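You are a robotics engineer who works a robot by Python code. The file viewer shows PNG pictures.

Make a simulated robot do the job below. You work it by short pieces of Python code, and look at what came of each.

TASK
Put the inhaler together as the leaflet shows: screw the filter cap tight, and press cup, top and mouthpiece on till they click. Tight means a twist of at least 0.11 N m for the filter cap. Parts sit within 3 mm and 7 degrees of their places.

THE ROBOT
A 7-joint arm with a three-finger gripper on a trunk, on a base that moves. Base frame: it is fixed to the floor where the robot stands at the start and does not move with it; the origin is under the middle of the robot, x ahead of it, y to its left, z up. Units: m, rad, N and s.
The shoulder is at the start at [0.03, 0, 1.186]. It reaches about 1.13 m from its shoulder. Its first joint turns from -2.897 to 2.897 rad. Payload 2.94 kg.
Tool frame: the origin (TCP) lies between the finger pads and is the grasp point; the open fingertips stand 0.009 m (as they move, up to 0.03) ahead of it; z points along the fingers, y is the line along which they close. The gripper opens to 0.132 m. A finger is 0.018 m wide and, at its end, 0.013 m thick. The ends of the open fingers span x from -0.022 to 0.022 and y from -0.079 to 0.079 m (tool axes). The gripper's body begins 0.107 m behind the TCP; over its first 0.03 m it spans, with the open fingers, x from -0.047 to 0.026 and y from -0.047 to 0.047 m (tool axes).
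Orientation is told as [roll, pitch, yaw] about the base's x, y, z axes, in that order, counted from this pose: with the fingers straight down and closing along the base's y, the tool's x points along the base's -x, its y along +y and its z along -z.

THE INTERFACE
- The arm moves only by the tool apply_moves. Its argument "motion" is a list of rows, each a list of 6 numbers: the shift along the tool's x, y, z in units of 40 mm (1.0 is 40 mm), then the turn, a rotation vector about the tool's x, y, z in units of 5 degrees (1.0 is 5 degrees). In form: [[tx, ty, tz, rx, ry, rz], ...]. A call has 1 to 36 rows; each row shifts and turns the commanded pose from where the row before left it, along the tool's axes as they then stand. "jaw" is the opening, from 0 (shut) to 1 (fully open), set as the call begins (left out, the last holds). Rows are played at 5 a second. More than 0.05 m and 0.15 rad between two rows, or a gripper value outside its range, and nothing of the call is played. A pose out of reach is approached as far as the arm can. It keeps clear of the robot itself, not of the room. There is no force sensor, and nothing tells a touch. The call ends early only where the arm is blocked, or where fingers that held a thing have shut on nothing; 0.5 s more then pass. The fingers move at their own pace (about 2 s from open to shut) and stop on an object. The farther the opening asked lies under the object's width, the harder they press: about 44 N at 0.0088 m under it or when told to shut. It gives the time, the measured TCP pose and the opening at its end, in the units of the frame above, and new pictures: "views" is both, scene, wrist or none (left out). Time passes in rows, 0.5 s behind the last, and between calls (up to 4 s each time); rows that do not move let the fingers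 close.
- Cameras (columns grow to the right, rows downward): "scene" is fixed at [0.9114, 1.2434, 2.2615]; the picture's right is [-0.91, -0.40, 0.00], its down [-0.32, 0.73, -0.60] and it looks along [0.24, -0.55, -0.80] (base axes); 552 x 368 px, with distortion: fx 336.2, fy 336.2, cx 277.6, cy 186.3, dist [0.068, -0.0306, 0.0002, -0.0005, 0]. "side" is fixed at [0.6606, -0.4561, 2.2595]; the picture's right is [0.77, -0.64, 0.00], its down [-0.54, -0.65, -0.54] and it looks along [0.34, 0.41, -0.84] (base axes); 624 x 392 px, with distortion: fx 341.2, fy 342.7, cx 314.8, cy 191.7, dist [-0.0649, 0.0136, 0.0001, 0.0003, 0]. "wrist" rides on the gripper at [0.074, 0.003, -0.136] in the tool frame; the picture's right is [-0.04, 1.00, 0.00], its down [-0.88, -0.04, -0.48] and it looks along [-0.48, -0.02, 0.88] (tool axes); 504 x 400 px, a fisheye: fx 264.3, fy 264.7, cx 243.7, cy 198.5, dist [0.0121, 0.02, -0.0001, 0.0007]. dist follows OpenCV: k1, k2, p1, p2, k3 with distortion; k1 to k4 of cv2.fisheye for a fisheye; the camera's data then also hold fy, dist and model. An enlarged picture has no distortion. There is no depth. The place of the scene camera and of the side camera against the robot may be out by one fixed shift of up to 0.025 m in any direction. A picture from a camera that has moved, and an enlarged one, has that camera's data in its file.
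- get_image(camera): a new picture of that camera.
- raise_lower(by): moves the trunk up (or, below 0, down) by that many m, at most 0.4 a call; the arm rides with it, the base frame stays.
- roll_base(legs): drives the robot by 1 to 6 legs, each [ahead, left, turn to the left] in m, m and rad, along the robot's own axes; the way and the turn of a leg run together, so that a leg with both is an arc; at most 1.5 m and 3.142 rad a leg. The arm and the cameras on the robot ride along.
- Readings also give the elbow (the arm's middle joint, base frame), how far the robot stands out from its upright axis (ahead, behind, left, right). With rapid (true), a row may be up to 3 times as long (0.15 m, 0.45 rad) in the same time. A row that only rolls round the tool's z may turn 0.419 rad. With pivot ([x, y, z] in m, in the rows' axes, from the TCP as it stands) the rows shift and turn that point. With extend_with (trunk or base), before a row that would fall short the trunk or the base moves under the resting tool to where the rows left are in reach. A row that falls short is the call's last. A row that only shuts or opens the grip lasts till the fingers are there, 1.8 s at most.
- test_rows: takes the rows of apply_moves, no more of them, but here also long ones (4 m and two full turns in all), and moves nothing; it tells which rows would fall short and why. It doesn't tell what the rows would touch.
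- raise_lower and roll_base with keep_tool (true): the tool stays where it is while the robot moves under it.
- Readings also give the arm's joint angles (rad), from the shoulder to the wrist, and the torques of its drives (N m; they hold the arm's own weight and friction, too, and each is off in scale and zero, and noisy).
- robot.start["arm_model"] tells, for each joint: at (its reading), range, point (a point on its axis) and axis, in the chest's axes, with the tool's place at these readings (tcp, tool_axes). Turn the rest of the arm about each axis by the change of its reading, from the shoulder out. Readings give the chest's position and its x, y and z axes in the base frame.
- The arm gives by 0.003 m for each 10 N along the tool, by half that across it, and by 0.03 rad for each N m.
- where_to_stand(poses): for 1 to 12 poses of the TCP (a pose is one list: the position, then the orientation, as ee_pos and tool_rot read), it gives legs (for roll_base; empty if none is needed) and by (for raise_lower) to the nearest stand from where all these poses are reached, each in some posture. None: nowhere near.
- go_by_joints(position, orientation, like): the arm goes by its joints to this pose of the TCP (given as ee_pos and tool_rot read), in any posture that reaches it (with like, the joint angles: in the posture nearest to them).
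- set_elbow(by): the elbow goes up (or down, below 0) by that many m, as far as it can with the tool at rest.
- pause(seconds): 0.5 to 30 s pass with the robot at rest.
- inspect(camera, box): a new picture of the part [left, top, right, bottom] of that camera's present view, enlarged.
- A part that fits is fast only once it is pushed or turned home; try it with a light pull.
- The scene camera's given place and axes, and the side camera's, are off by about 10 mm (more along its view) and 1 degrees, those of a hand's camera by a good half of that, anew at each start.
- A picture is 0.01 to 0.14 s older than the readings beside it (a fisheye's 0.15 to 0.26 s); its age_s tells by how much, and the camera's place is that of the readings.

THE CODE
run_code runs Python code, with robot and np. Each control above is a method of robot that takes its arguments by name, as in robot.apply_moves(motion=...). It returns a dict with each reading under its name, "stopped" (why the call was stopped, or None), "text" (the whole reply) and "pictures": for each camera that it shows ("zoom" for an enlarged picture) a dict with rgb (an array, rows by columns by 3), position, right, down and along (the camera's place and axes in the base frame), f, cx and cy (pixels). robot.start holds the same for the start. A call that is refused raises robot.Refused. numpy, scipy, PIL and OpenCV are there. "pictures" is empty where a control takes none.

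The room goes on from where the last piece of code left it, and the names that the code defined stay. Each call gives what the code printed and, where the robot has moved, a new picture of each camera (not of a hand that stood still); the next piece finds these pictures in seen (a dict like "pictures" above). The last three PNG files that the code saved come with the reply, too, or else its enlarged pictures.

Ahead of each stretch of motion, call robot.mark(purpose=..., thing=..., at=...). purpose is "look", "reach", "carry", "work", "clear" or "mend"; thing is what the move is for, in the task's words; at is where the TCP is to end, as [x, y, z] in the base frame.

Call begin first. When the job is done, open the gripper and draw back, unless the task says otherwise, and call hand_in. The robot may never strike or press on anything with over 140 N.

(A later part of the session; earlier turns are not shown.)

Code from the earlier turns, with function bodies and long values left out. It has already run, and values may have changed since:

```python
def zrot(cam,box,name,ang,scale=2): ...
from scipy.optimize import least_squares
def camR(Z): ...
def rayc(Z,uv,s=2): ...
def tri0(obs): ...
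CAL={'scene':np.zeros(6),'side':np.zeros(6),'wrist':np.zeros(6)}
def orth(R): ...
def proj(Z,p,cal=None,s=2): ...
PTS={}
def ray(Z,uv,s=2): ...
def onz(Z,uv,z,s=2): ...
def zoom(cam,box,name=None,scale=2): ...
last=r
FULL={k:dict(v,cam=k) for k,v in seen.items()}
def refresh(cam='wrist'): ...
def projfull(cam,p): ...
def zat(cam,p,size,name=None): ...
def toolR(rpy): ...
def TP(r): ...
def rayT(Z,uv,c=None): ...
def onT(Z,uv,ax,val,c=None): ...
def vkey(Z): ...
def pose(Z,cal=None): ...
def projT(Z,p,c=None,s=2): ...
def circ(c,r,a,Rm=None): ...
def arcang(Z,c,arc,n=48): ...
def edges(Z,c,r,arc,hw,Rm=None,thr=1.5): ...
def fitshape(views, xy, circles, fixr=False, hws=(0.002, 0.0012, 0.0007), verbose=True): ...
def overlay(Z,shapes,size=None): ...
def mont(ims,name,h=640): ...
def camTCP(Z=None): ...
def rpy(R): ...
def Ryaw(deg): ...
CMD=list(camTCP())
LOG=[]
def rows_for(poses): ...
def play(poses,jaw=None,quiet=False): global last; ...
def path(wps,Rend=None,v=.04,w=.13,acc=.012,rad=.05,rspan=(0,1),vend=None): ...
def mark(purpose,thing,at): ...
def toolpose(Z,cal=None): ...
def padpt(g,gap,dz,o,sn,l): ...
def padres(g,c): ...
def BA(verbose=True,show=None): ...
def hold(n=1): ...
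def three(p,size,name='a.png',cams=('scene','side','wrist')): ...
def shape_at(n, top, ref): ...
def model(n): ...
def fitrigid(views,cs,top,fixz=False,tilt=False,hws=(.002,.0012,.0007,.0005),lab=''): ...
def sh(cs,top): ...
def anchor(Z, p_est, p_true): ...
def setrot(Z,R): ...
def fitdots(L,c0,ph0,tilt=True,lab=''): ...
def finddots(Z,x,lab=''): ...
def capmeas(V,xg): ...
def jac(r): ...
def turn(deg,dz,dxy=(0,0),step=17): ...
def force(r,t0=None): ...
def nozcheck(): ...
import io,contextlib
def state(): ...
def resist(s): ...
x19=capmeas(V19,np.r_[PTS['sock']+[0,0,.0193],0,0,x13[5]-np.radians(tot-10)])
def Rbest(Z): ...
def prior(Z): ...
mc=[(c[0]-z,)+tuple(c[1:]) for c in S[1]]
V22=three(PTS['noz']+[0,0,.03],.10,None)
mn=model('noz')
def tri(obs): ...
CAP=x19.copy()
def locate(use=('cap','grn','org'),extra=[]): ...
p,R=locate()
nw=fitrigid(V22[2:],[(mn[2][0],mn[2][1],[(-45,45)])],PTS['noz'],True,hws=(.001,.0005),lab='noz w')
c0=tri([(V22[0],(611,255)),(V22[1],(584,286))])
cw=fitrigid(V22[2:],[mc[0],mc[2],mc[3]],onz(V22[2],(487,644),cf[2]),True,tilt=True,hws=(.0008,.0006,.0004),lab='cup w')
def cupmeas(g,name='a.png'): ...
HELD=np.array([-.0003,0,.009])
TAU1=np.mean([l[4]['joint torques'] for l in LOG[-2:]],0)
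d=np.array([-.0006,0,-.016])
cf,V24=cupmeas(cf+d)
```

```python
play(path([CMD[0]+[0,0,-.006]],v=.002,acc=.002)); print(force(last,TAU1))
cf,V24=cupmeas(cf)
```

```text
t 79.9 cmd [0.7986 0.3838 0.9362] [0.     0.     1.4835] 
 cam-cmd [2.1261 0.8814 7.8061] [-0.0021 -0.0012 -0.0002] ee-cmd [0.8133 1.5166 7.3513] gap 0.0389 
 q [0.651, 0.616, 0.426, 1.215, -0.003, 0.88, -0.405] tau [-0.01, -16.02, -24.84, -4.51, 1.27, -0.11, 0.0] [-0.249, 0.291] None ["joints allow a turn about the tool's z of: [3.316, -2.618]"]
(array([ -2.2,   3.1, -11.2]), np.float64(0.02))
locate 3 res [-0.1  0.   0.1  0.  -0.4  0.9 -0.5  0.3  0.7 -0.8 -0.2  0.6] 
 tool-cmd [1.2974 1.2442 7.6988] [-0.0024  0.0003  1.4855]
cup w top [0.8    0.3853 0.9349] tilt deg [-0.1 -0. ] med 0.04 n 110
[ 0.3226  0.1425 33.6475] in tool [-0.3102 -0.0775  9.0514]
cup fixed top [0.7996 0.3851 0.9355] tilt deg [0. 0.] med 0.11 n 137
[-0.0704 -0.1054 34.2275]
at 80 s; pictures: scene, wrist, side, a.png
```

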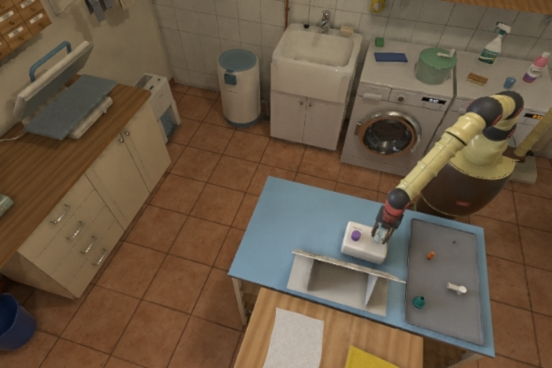

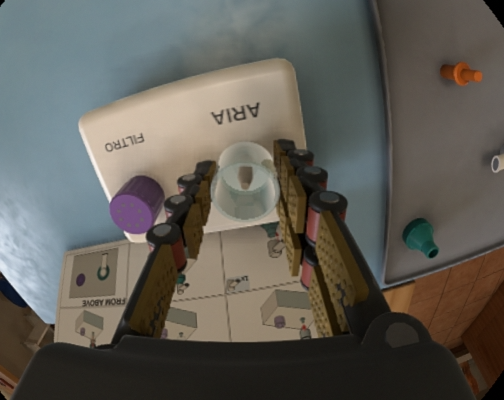

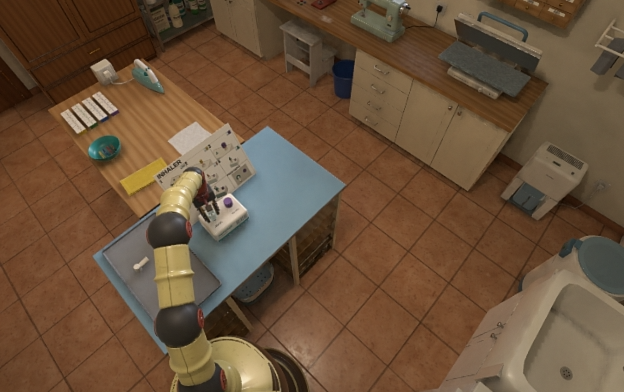

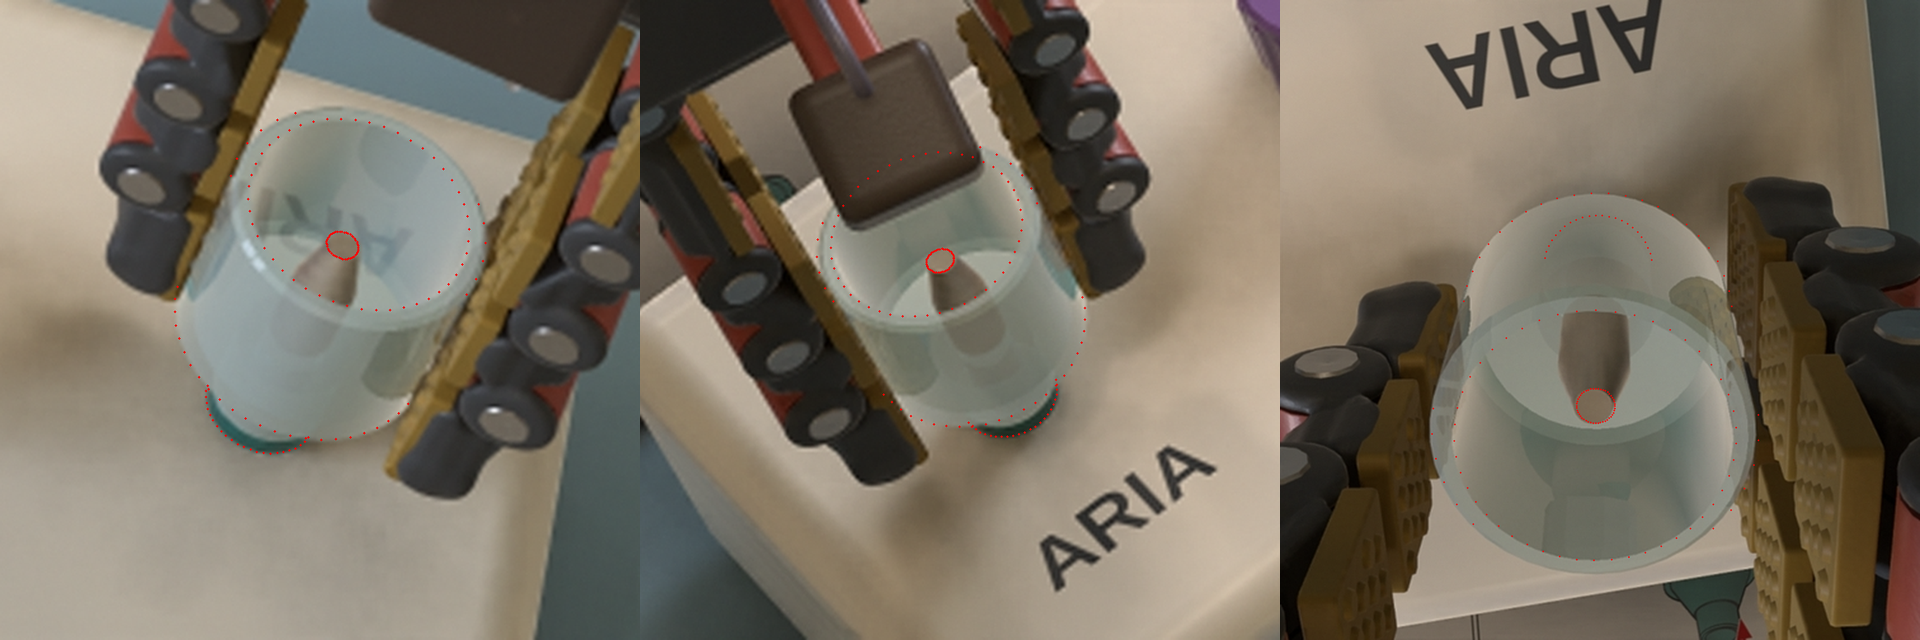

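```python
play(path([CMD[0]+[.0005,-.0006,-.004]],v=.002,acc=.002)); print(force(last,TAU1))
cf,V24=cupmeas(cf,'a.png')
zn=CMD[0][2]+.004+.0056  # neutral
play(path([np.array([.7995,.3836,zn+.0028])],v=.005,acc=.004)); print(force(last,TAU1))
cf,V25=cupmeas(cf,'b.png')
```

```text
t 80.9 cmd [0.7991 0.3832 0.9322] [0.     0.     1.4835] 
 cam-cmd [ 1.6232  1.3851 11.7156] [-0.0006 -0.001  -0.0005] ee-cmd [ 0.4133  2.1166 11.3513] gap 0.0389 
 q [0.653, 0.637, 0.391, 1.234, -0.002, 0.876, -0.407] tau [1.4, -12.69, -20.38, -3.88, 1.0, -0.59, -0.13] [-0.249, 0.291] None ["joints allow a turn about the tool's z of: [3.316, -2.443]"]
(array([  0. ,   4.1, -17.5]), np.float64(-0.12))
locate 3 res [-0.1  0.   0.1 -0.  -0.4  0.9 -0.4  0.3  0.6 -0.8 -0.1  0.5] 
 tool-cmd [ 0.8505  1.7859 11.7047] [-0.0017 -0.0005  1.4854]
cup w top [0.8    0.3853 0.935 ] tilt deg [-0.1  0.1] med 0.03 n 112
[ 0.3324  0.1311 33.7928] in tool [-0.3466 -0.0374  8.9122]
cup fixed top [0.7996 0.3851 0.9355] tilt deg [0. 0.] med 0.11 n 135
[-0.0767 -0.0835 34.2289]
t 81.9 cmd [0.7995 0.3836 0.9446] [0.     0.     1.4835] 
 cam-cmd [ 1.2453  0.973  -0.5865] [-0.0006 -0.0005 -0.0005] ee-cmd [ 0.      1.6    -0.9487] gap 0.0389 
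 q [0.653, 0.621, 0.396, 1.248, 0.0, 0.869, -0.408] tau [1.84, -24.29, -35.57, -7.37, 0.5, 0.51, -0.17] [-0.249, 0.291] None ["joints allow a turn about the tool's z of: [3.316, -2.443]"]
(array([-0.4, -0.7,  3.6]), np.float64(-0.16))
locate 3 res [-0.1  0.1  0.   0.  -0.4  0.8 -0.4  0.3  0.6 -0.8 -0.2  0.5] 
 tool-cmd [ 0.5201  1.4219 -0.7489] [-0.0016 -0.0006  1.4854]
cup w top [0.8002 0.3854 0.9348] tilt deg [-0.1  0.1] med 0.03 n 110
[ 0.469   0.2023 33.5829] in tool [-0.3689 -0.0899  9.0686]
cup fixed top [0.7997 0.3851 0.9355] tilt deg [-0.  0.] med 0.11 n 138
[-0.0267 -0.0867 34.2529]
at 82 s; pictures: scene, wrist, side, a.png, b.png
```

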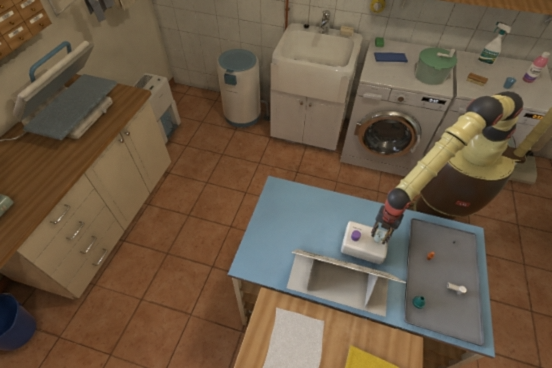

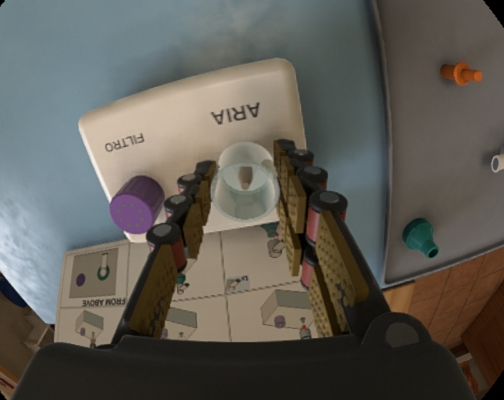

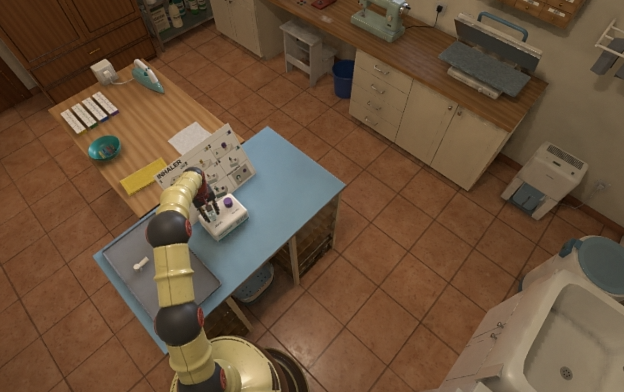

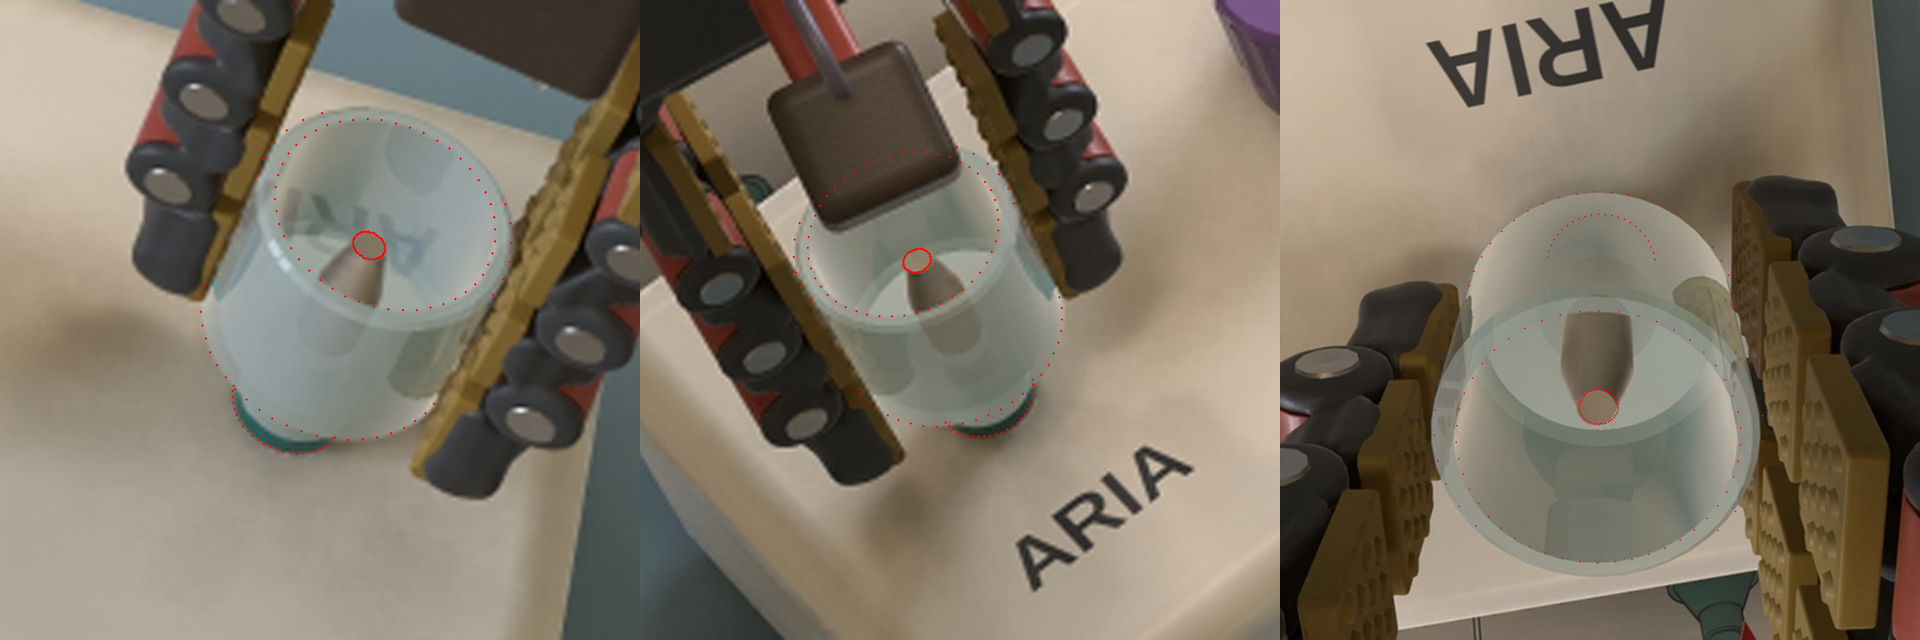

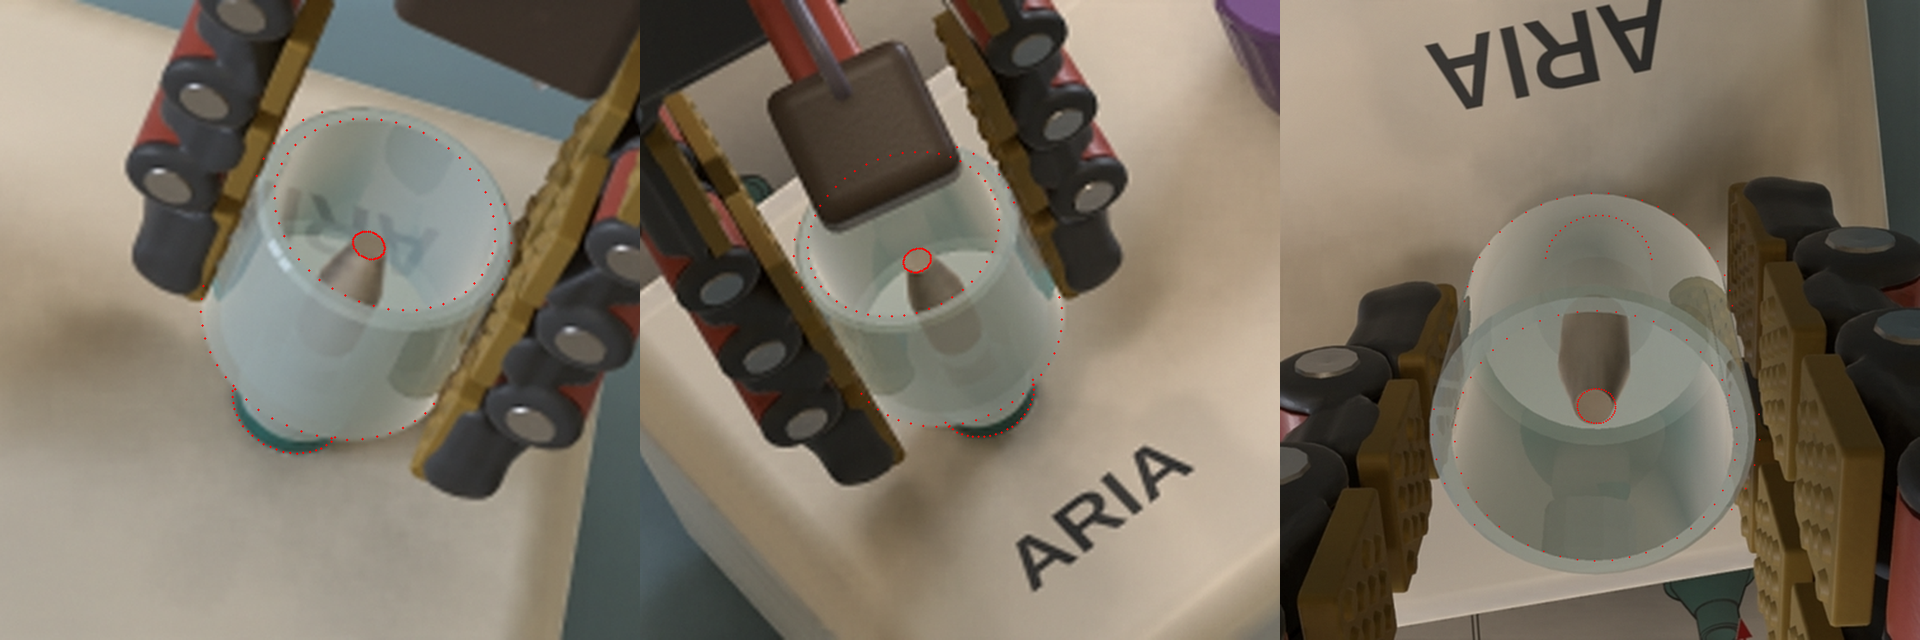

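```python
CUP=np.array([.7998,.3852,.9353])
mark('clear','cup',CMD[0]+[0,0,.06])
play(hold(),jaw=.054,quiet=True)
tgt=PTS['org']+[-.001,0,.042]
ps=path([CMD[0]+[0,0,.08],np.r_[tgt[:2],.985],tgt],Ryaw(86),v=.045,rad=.035)
print(len(ps),robot.test_rows(motion=rows_for(ps))['text'])
mark('reach','orange insert',PTS['org']+[0,0,.013])
play(ps)
def pickmeas(n,sz,dz,name='a.png',hws=(.003,.002,.001,.0006,.0004)):
    refresh(); Z=zat('wrist',PTS[n]-[0,0,dz],sz); prior(Z)
    q=fitrigid([Z],MOD[n],PTS[n],True,hws=hws,lab=n); anchor(Z,q,PTS[n])
    p,R=toolpose(Z); e=R.T@(PTS[n]-p)*1000; print('tool-cmd',(p-CMD[0])*1000,'in tool',e)
    overlay(Z,[sh(MOD[n],PTS[n])]).save(name); return p,R,e,Z
MOD={n:model(n) for n in ('org','grn','mou')}
p,R,e,Z=pickmeas('org',.06,.02)
V26=three(CUP-[0,0,.02],.08,None,cams=('scene','side'))
cf=fitrigid(V26,[mc[0],mc[2],mc[3]],CUP,tilt=True,hws=(.0008,.0006,.0005),lab='cup fixed')
mont([overlay(Z,[sh(mc,cf)]) for Z in V26],'b.png')
```

```text
13 every row is in reach
t 86.7 cmd [0.5574 0.3253 0.9001] [0.    0.    1.501] 
 cam-cmd [ 2.1324 -1.0966  0.8101] [-0.002   0.0003 -0.0014] ee-cmd [ 1.2138 -0.2261  1.1579] gap 0.054 
 q [0.316, 0.367, 0.581, 1.597, 0.002, 0.592, -0.089] tau [2.15, -16.41, -28.73, -5.13, 0.44, 0.31, -0.13] [-0.249, 0.291] None ["joints allow a turn about the tool's z of: [2.967, -2.793]"]
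org top [0.5601 0.3249 0.8581] tilt deg [ 0. -0.] med 0.09 n 80
tool-cmd [-0.002  -0.2745  0.984 ] in tool [-0.3734 -0.9825 42.9837]
cup fixed top [0.7997 0.385  0.9355] tilt deg [0.1 0.2] med 0.13 n 218
at 87 s; pictures: scene, wrist, side, a.png, b.png
```

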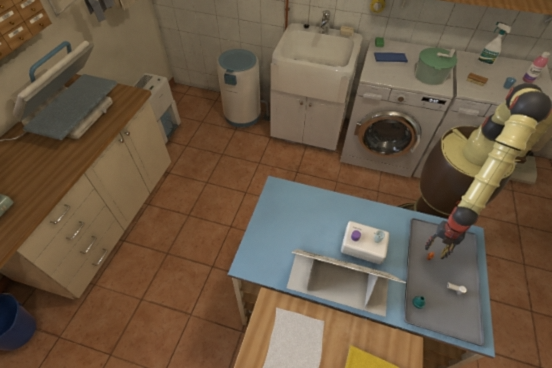

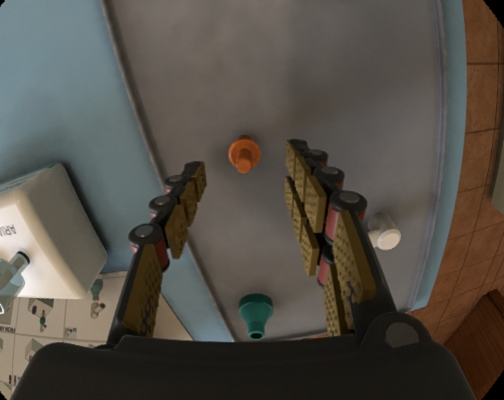

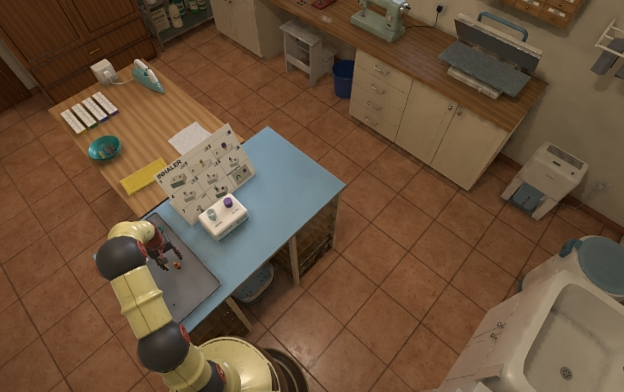

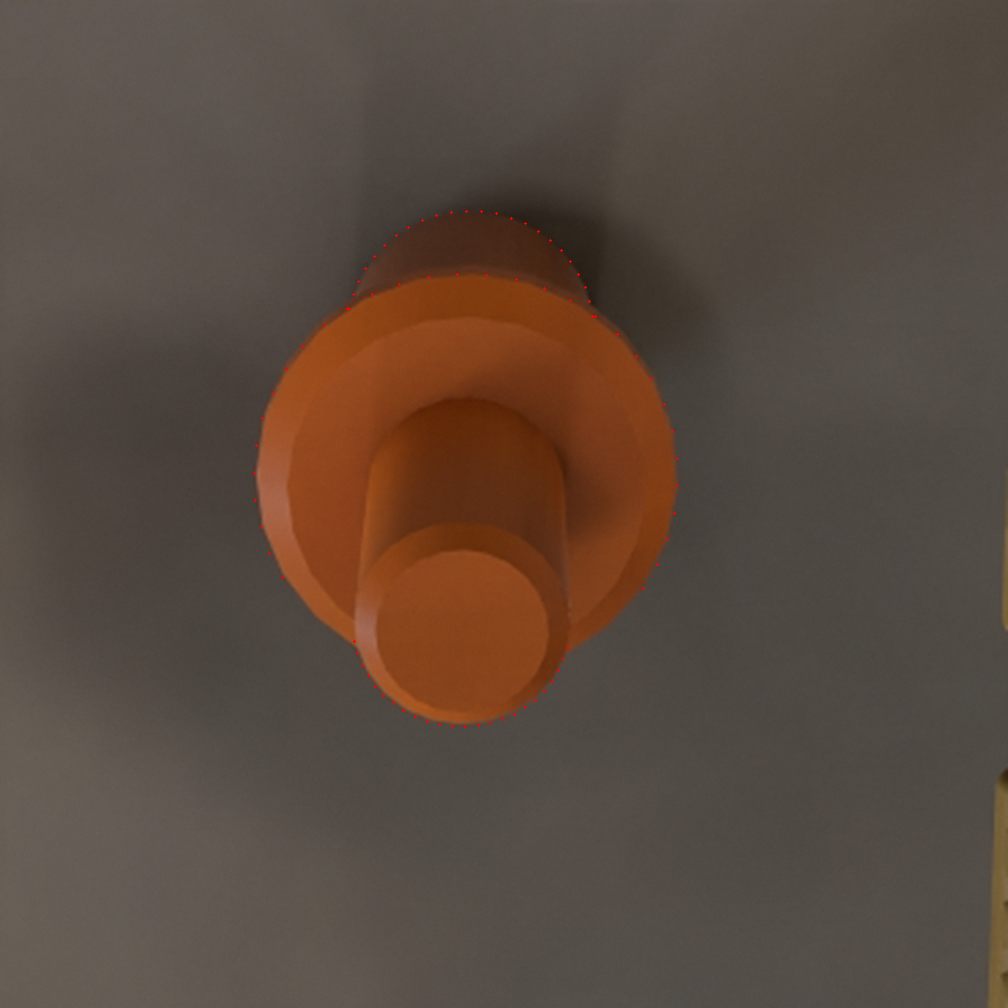

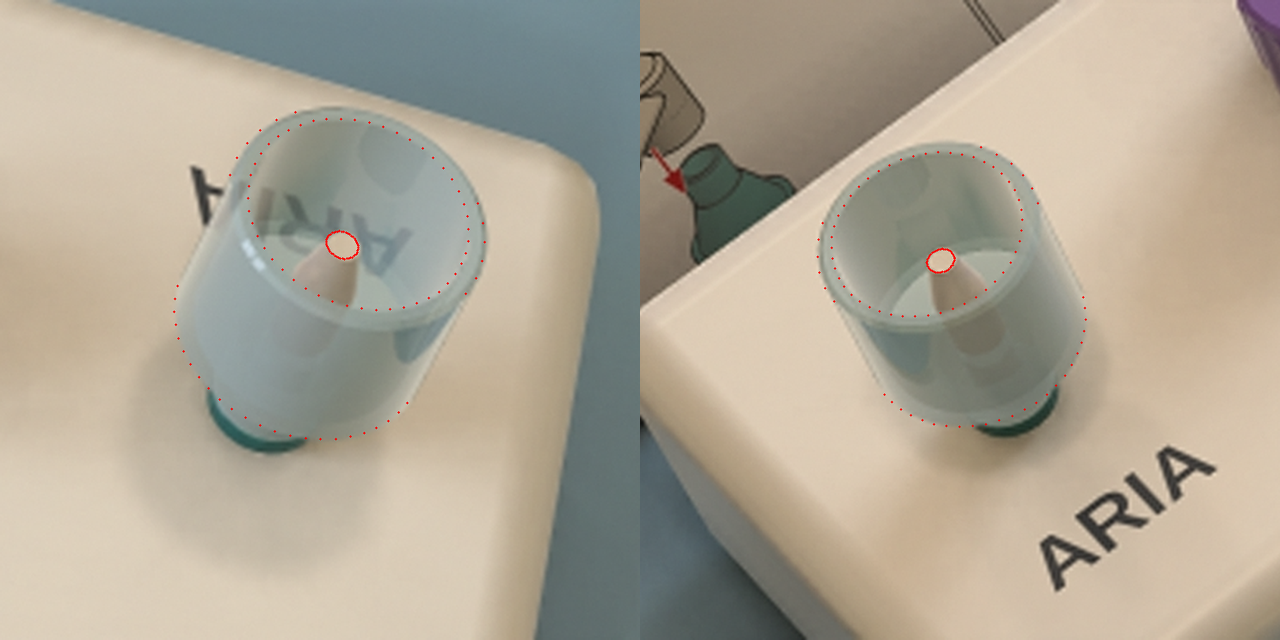

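```python
d=np.array([.0016,.0005,-.030])
play(path([CMD[0]+d],v=.012,acc=.008),jaw=.024,quiet=True)
p,R,e,Z=pickmeas('org',.06,.02)
if np.linalg.norm(e[:2]-[-.3,.8])<1.3:
    play(hold(),jaw=.006)
    refresh(); W27=zat('wrist',PTS['org']-[0,0,.02],.06,'b.png')
```

```text
org top [0.5585 0.3253 0.8581] tilt deg [ 0. -0.] med 0.1 n 77
tool-cmd [1.3945 0.0323 1.9989] in tool [ 0.6552  1.9458 14.0005]
at 88 s; pictures: scene, wrist, side, a.png
```

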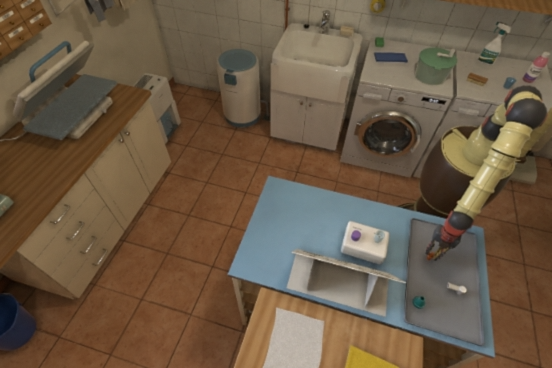

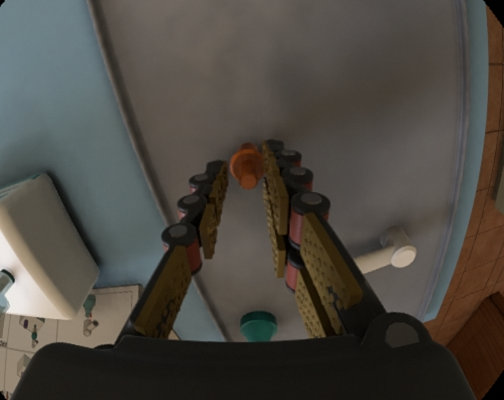

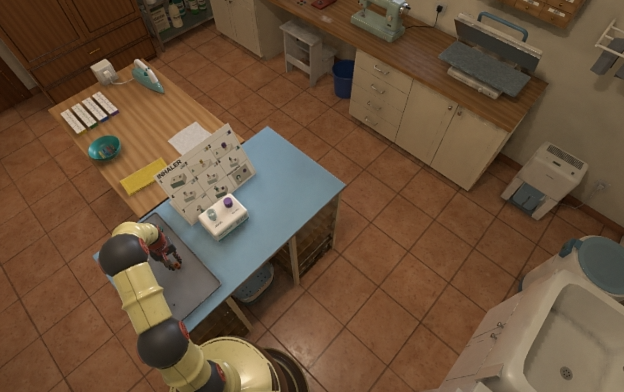

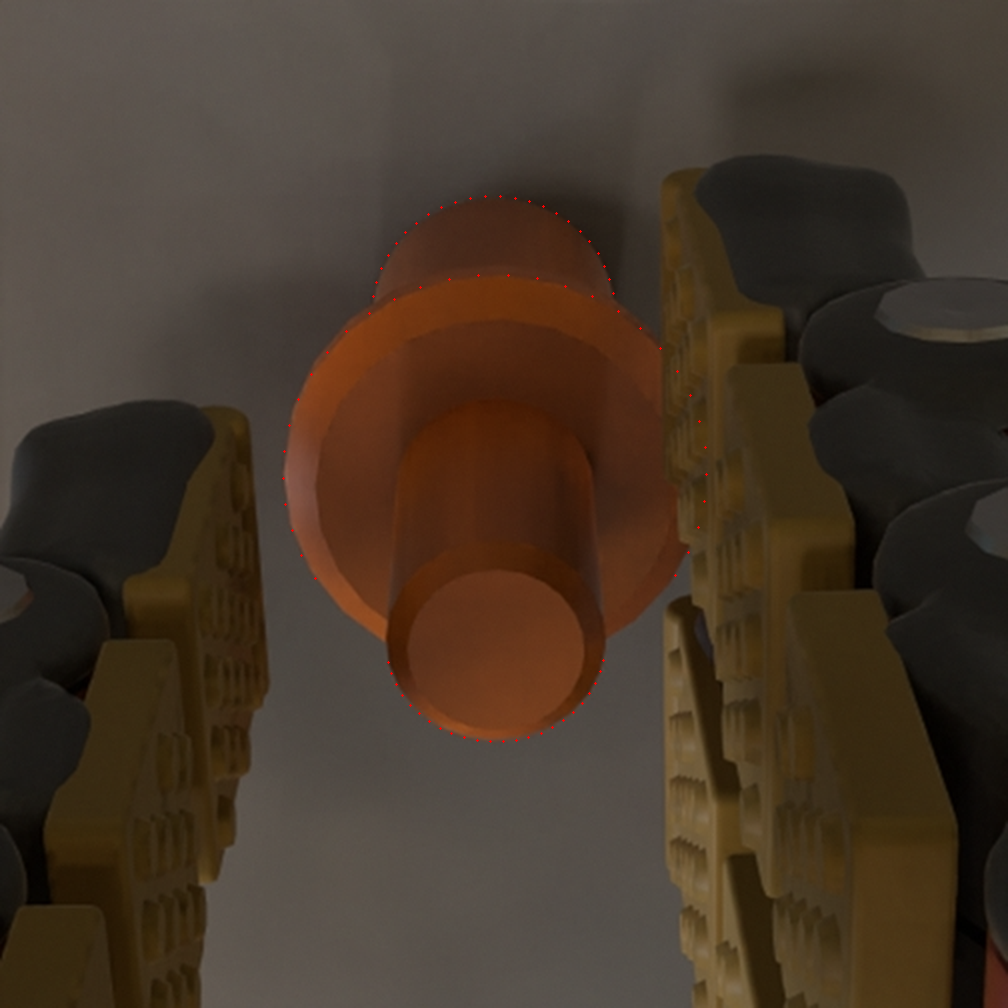

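```python
q=CMD[0]+[-.0009,-.0007,-.001]
play([(q,CMD[1])]*3,jaw=.006)
refresh(); W27=zat('wrist',PTS['org']-[0,0,.02],.06,'b.png'); prior(W27)
mo=[(0,.0048,'all'),(-.0243,.013,[(-50,50)]),(-.0554,.0086,[(-35,35)])]
p,R=toolpose(W27); q=fitrigid([W27],mo,p+R@[-.0003,.0008,.013],True,tilt=True); print(R.T@(q-p)*1000)
```

```text
t 88.6 cmd [0.5581 0.3251 0.8691] [0.    0.    1.501] 
 cam-cmd [2.2004 0.0786 2.8277] [-0.0043  0.0015 -0.0018] ee-cmd [ 1.4138 -0.2261  2.2579] gap 0.0099 
 q [0.319, 0.415, 0.602, 1.574, 0.002, 0.548, -0.093] tau [2.22, -16.83, -28.21, -4.64, 0.35, 0.26, -0.11] [-0.249, 0.291] None ["joints allow a turn about the tool's z of: [2.967, -2.793]"]
 top [0.5595 0.3255 0.8587] tilt deg [0.  0.8] med 0.03 n 60
[-0.4374  0.4329 12.9996]
at 89 s; pictures: scene, wrist, side, b.png
```

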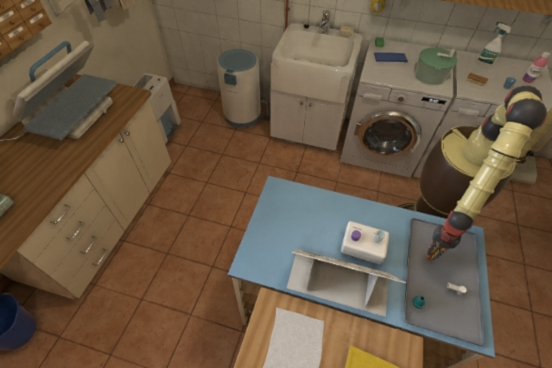

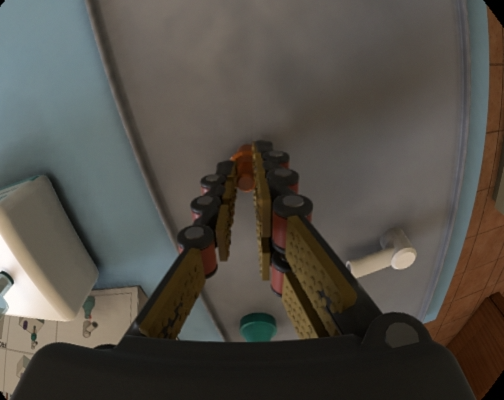

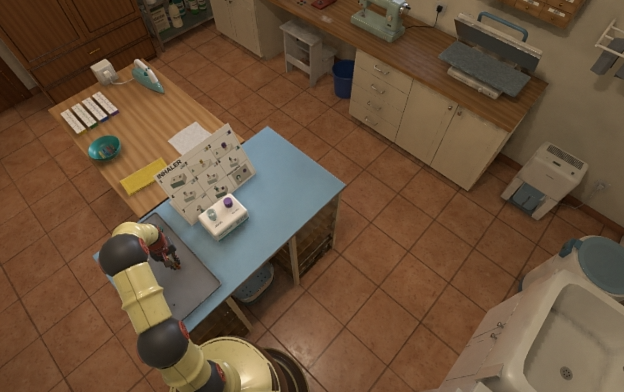

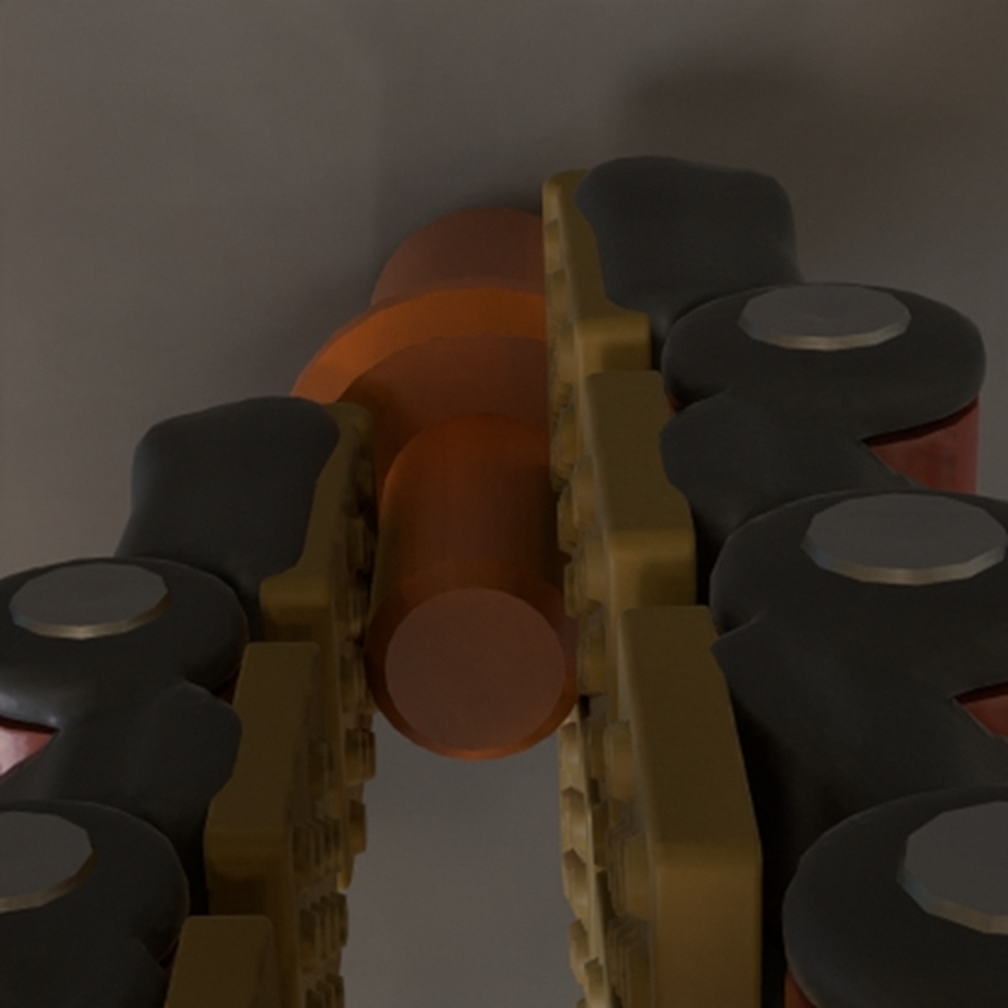

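```python
tgt=np.array([.7997,.3838,1.0065])
ps=path([np.r_[CMD[0][:2],1.035],np.r_[tgt[:2],1.06],tgt],Ryaw(85),v=.04,acc=.009,rad=.07)
print(len(ps),robot.test_rows(motion=rows_for(ps))['text']); print(np.array([q for q,_ in ps[-8:]]))
mark('carry','orange insert',[.7997,.385,.981])
play(ps)
HELD=np.array([-.0004,.0004,.013])
mof=[(-.0005,.006,[(130,230)]),(-.0243,.013,[(-70,70)]),(-.0554,.0086,[(-70,70)])]
def orgmeas(name='a.png',bottom=True):
    refresh(); p,R=locate(use=('cap','grn')); g=p+R@HELD; V=three(g-[0,0,.04],.09,None)
    cw=fitrigid(V[2:],[mc[2][:2]+([(-70,70)],),mc[3]],CUP,True,hws=(.001,.0006,.0004),lab='cup w'); anchor(V[2],cw,CUP); p,R=toolpose(V[2]); g=p+R@HELD
    ow=fitrigid(V[2:],mo if bottom else mo[:2],g,True,tilt=True,hws=(.001,.0006,.0004),lab='org w'); print((ow-CUP)*1000,'in tool',R.T@(ow-p)*1000)
    of=fitrigid(V[:2],mof if bottom else mof[:2],ow,tilt=bottom,hws=(.0015,.001,.0006,.0005),lab='org fixed'); print((of-CUP)*1000)
    mont([overlay(Z,[sh(mc[2:],CUP),sh(mof,of)]) for Z in V],name); return of,V
of,V28=orgmeas()
```

```text
16 every row is in reach
[[0.6635 0.3507 1.0459]
 [0.6993 0.3594 1.0496]
 [0.735  0.3681 1.0533]
 [0.7709 0.3768 1.0538]
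 [0.7965 0.383  1.0432]
 [0.7997 0.3838 1.0231]
 [0.7997 0.3838 1.0107]
 [0.7997 0.3838 1.0065]]
t 92.8 cmd [0.7997 0.3838 1.0065] [0.     0.     1.4835] 
 cam-cmd [ 2.3285 -0.6773  1.374 ] [-0.0002  0.0009 -0.0001] ee-cmd [1.8 0.7 1.2] gap 0.0099 
 q [0.654, 0.555, 0.37, 1.241, 0.002, 0.97, -0.412] tau [1.69, -21.38, -32.11, -7.25, 0.35, 0.27, 0.01] [-0.249, 0.291] None ["joints allow a turn about the tool's z of: [3.316, -2.443]"]
locate 2 res [-0.3  0.8  0.3  0.1 -0.1  0.8  0.   0.5  0.1 -0.3] 
 tool-cmd [1.5998 0.9933 1.6918] [ 0.     -0.      1.4858]
cup w top [0.7999 0.385  0.9353] tilt deg [-0.  0.] med 0.03 n 28
org w top [0.8007 0.3854 0.9952] tilt deg [0.1 0.3] med 0.03 n 54
[ 0.8718  0.2466 59.8918] in tool [-0.4108  0.5949 13.    ]
org fixed top [0.8    0.3843 0.9956] tilt deg [0.3 0.5] med 0.1 n 76
[ 0.2059 -0.882  60.3466]
at 93 s; pictures: scene, wrist, side, a.png
```

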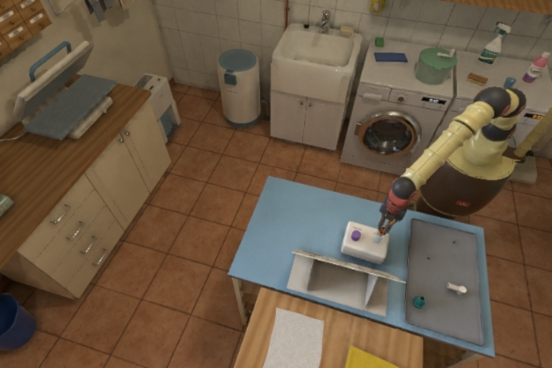

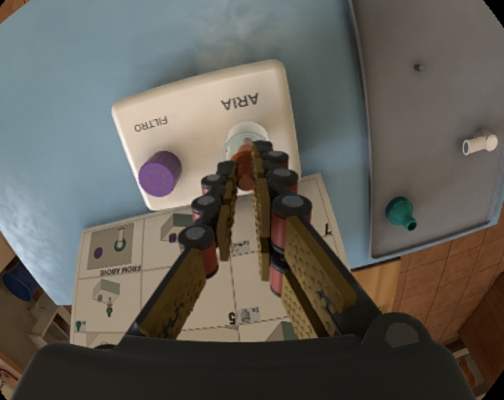

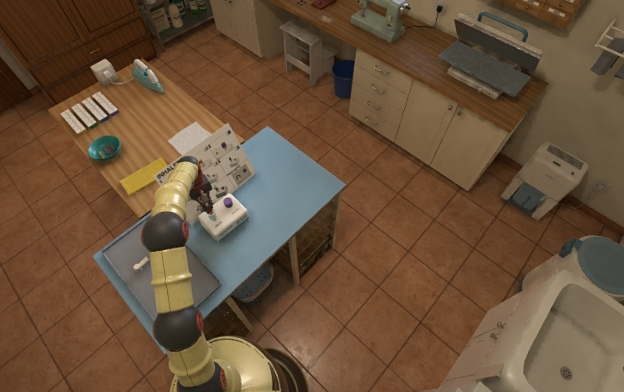

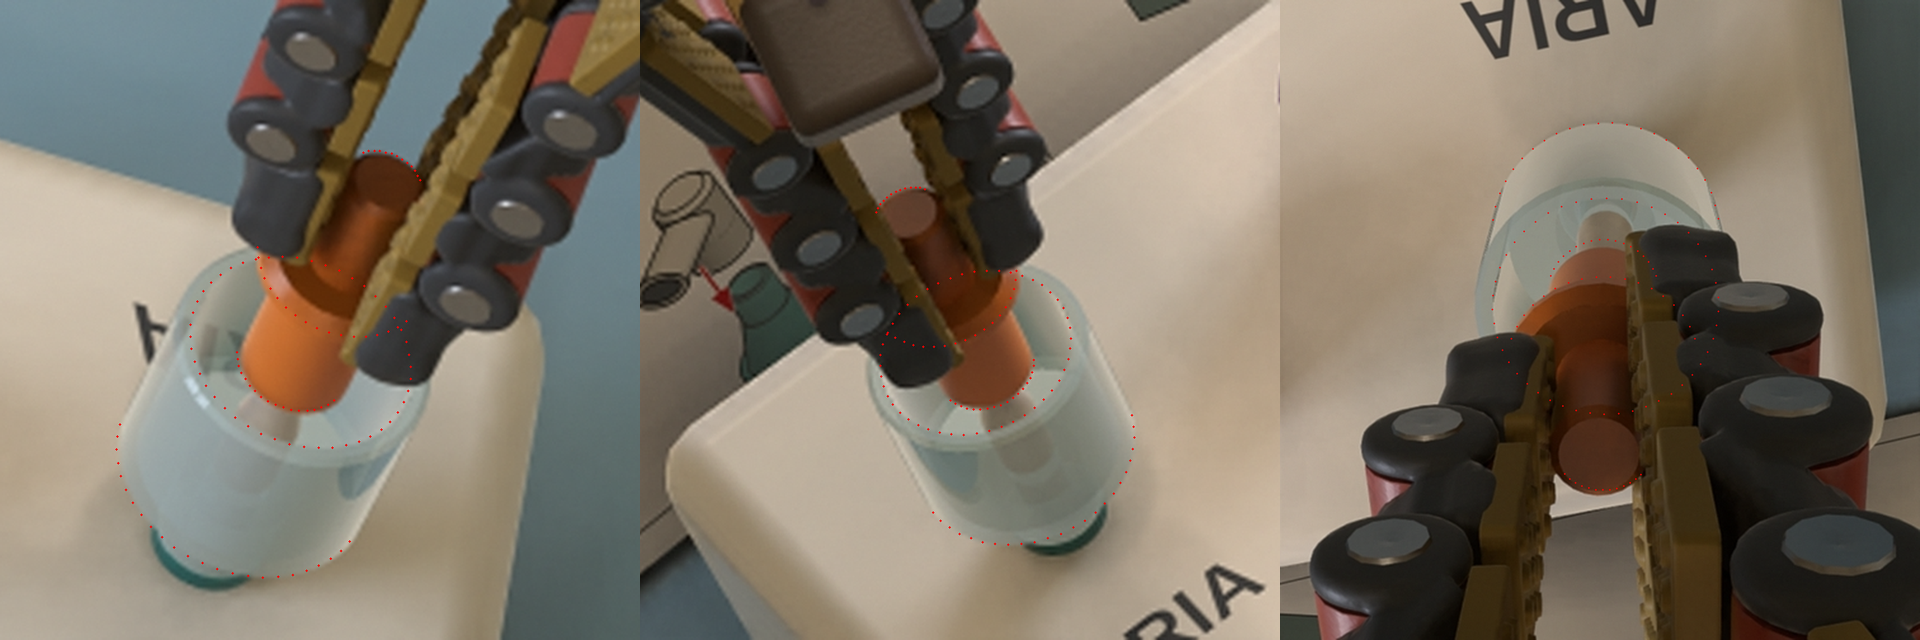

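```python
TAU2=np.array(last['joint torques'])*.5+TAU1*.5
play(path([CMD[0]+[0,0,-.0275]],v=.007,acc=.004)); print(force(last,TAU2))
of,V29=orgmeas(bottom=False)
three(np.r_[PTS['org'][:2],.805],.05,'b.png',cams=('scene','wrist'));
```

```text
t 94.3 cmd [0.7997 0.3838 0.979 ] [0.     0.     1.4835] 
 cam-cmd [-0.5543  0.3874  2.1781] [ 0.0009 -0.001   0.0004] ee-cmd [1.3 0.4 2. ] gap 0.0099 
 q [0.653, 0.578, 0.387, 1.241, 0.0, 0.927, -0.41] tau [1.55, -21.34, -31.55, -6.83, 0.46, 0.51, -0.13] [-0.249, 0.291] None ["joints allow a turn about the tool's z of: [3.316, -2.618]"]
(array([-0.5, -0.5, -0.4]), np.float64(-0.13))
locate 2 res [-0.   0.4  1.1  0.2 -0.   0.8 -0.2  0.5  0.2 -0.2] 
 tool-cmd [0.2364 0.9293 3.4883] [-0.001  -0.0006  1.4859]
cup w top [0.7998 0.385  0.9353] tilt deg [-0. -0.] med 0.04 n 33
org w top [0.7994 0.3854 0.9695] tilt deg [-0.5 -1.1] med 0.03 n 45
[-0.3852  0.221  34.1881] in tool [-0.4113  0.6048 12.9998]
org fixed top [0.7994 0.3848 0.9687] tilt deg [ 0. -0.] med 0.12 n 44
[-0.4448 -0.4363 33.4386]
at 94 s; pictures: scene, wrist, side, a.png, b.png
```

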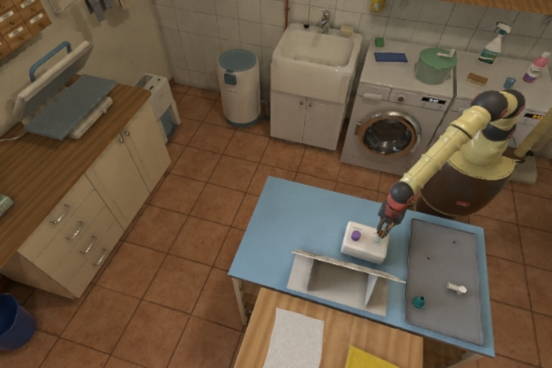

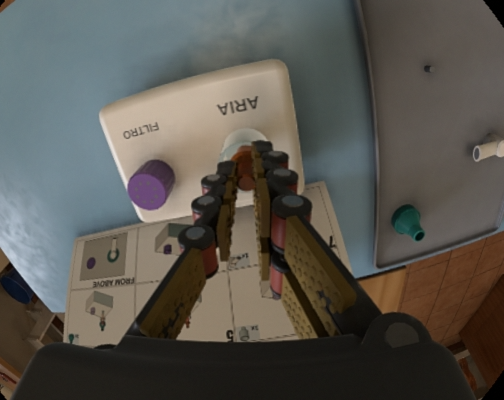

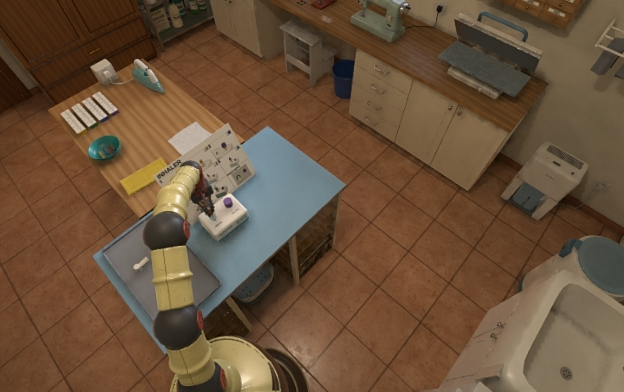

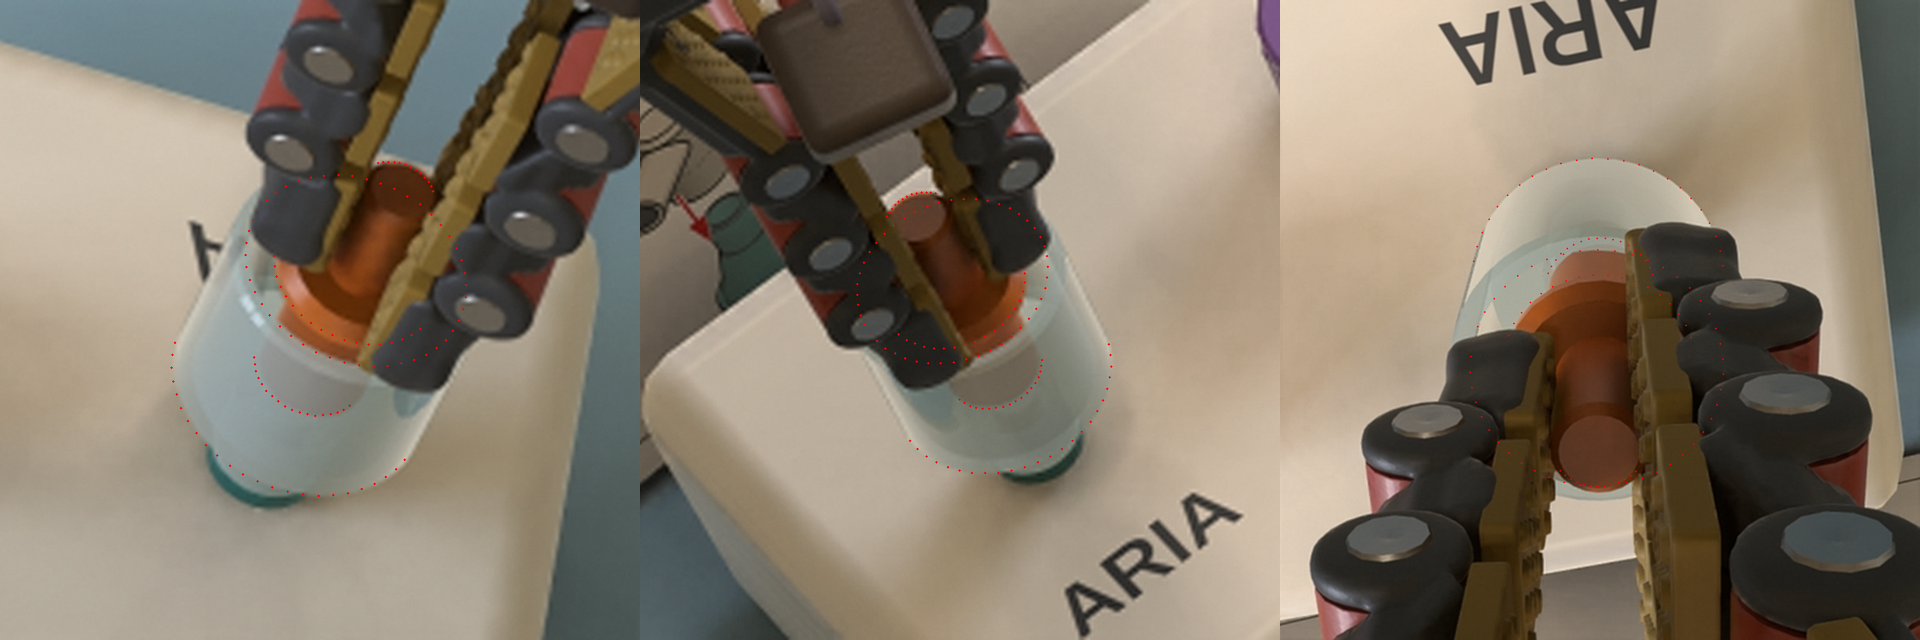

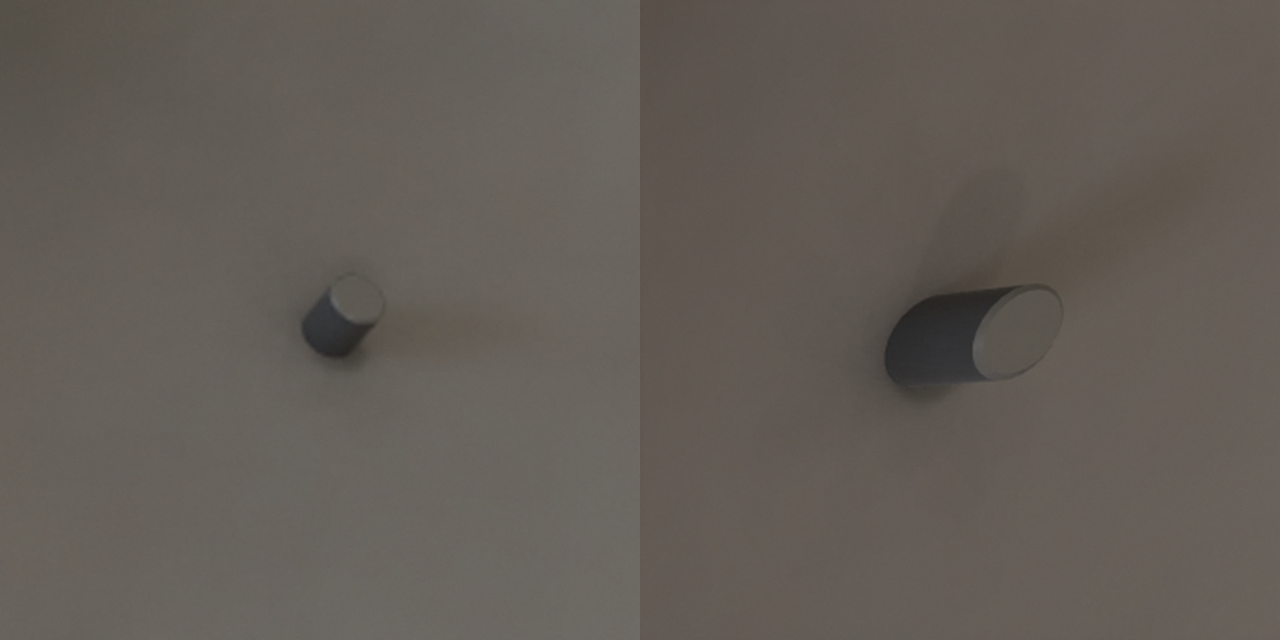

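```python
play(path([CMD[0]+[.0003,0,-.002]],v=.003,acc=.003),quiet=True); print(force(last,TAU2))
mark('clear','orange insert',CMD[0]+[0,0,.04])
play(hold(),jaw=.030,quiet=True)
tgt=PTS['grn']+[-.0008,-.0005,.042]
ps=path([CMD[0]+[0,0,.055],[.64,.46,1.01],np.r_[tgt[:2],.95],tgt],Ryaw(86),v=.045,rad=.035)
print(len(ps),robot.test_rows(motion=rows_for(ps))['text'])
mark('reach','top',PTS['grn']+[0,0,.016])
play(ps,jaw=.044)
p,R,e,Z=pickmeas('grn',.075,.025)
V30=three(CUP,.08,None,cams=('scene','side'))
of=fitrigid(V30,[(0,.0048,'all'),(-.0005,.006,'far'),(-.0243,.013,[(-120,120)])],CUP+[0,0,.032],tilt=True,hws=(.0015,.0008,.0006,.0005),lab='org'); print((of-CUP)*1000)
mont([overlay(Z,[sh(mc[2:],CUP),sh(mof,of)]) for Z in V30],'b.png')
```

```text
(array([-0.3, -0.2,  0.1]), np.float64(-0.16))
13 every row is in reach
t 99.0 cmd [0.567  0.5492 0.8965] [0.    0.    1.501] 
 cam-cmd [0.4118 1.7239 2.0316] [-0.002   0.002  -0.0003] ee-cmd [0.4061 1.3916 1.9965] gap 0.0444 
 q [0.283, 0.93, 0.293, 0.908, 0.003, 1.005, -0.056] tau [1.93, -25.02, -34.98, -6.64, 0.52, 0.25, -0.01] [-0.249, 0.291] None ["joints allow a turn about the tool's z of: [2.967, -2.967]"]
grn top [0.5694 0.5492 0.8545] tilt deg [ 0. -0.] med 0.08 n 140
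tool-cmd [-1.193   2.0321  2.0141] in tool [ 1.3574 -2.1369 44.0131]
org top [0.7996 0.3853 0.9644] tilt deg [ 1.7 -0.1] med 0.13 n 124
[-0.1786  0.1491 29.0751]
at 99 s; pictures: scene, wrist, side, a.png, b.png
```

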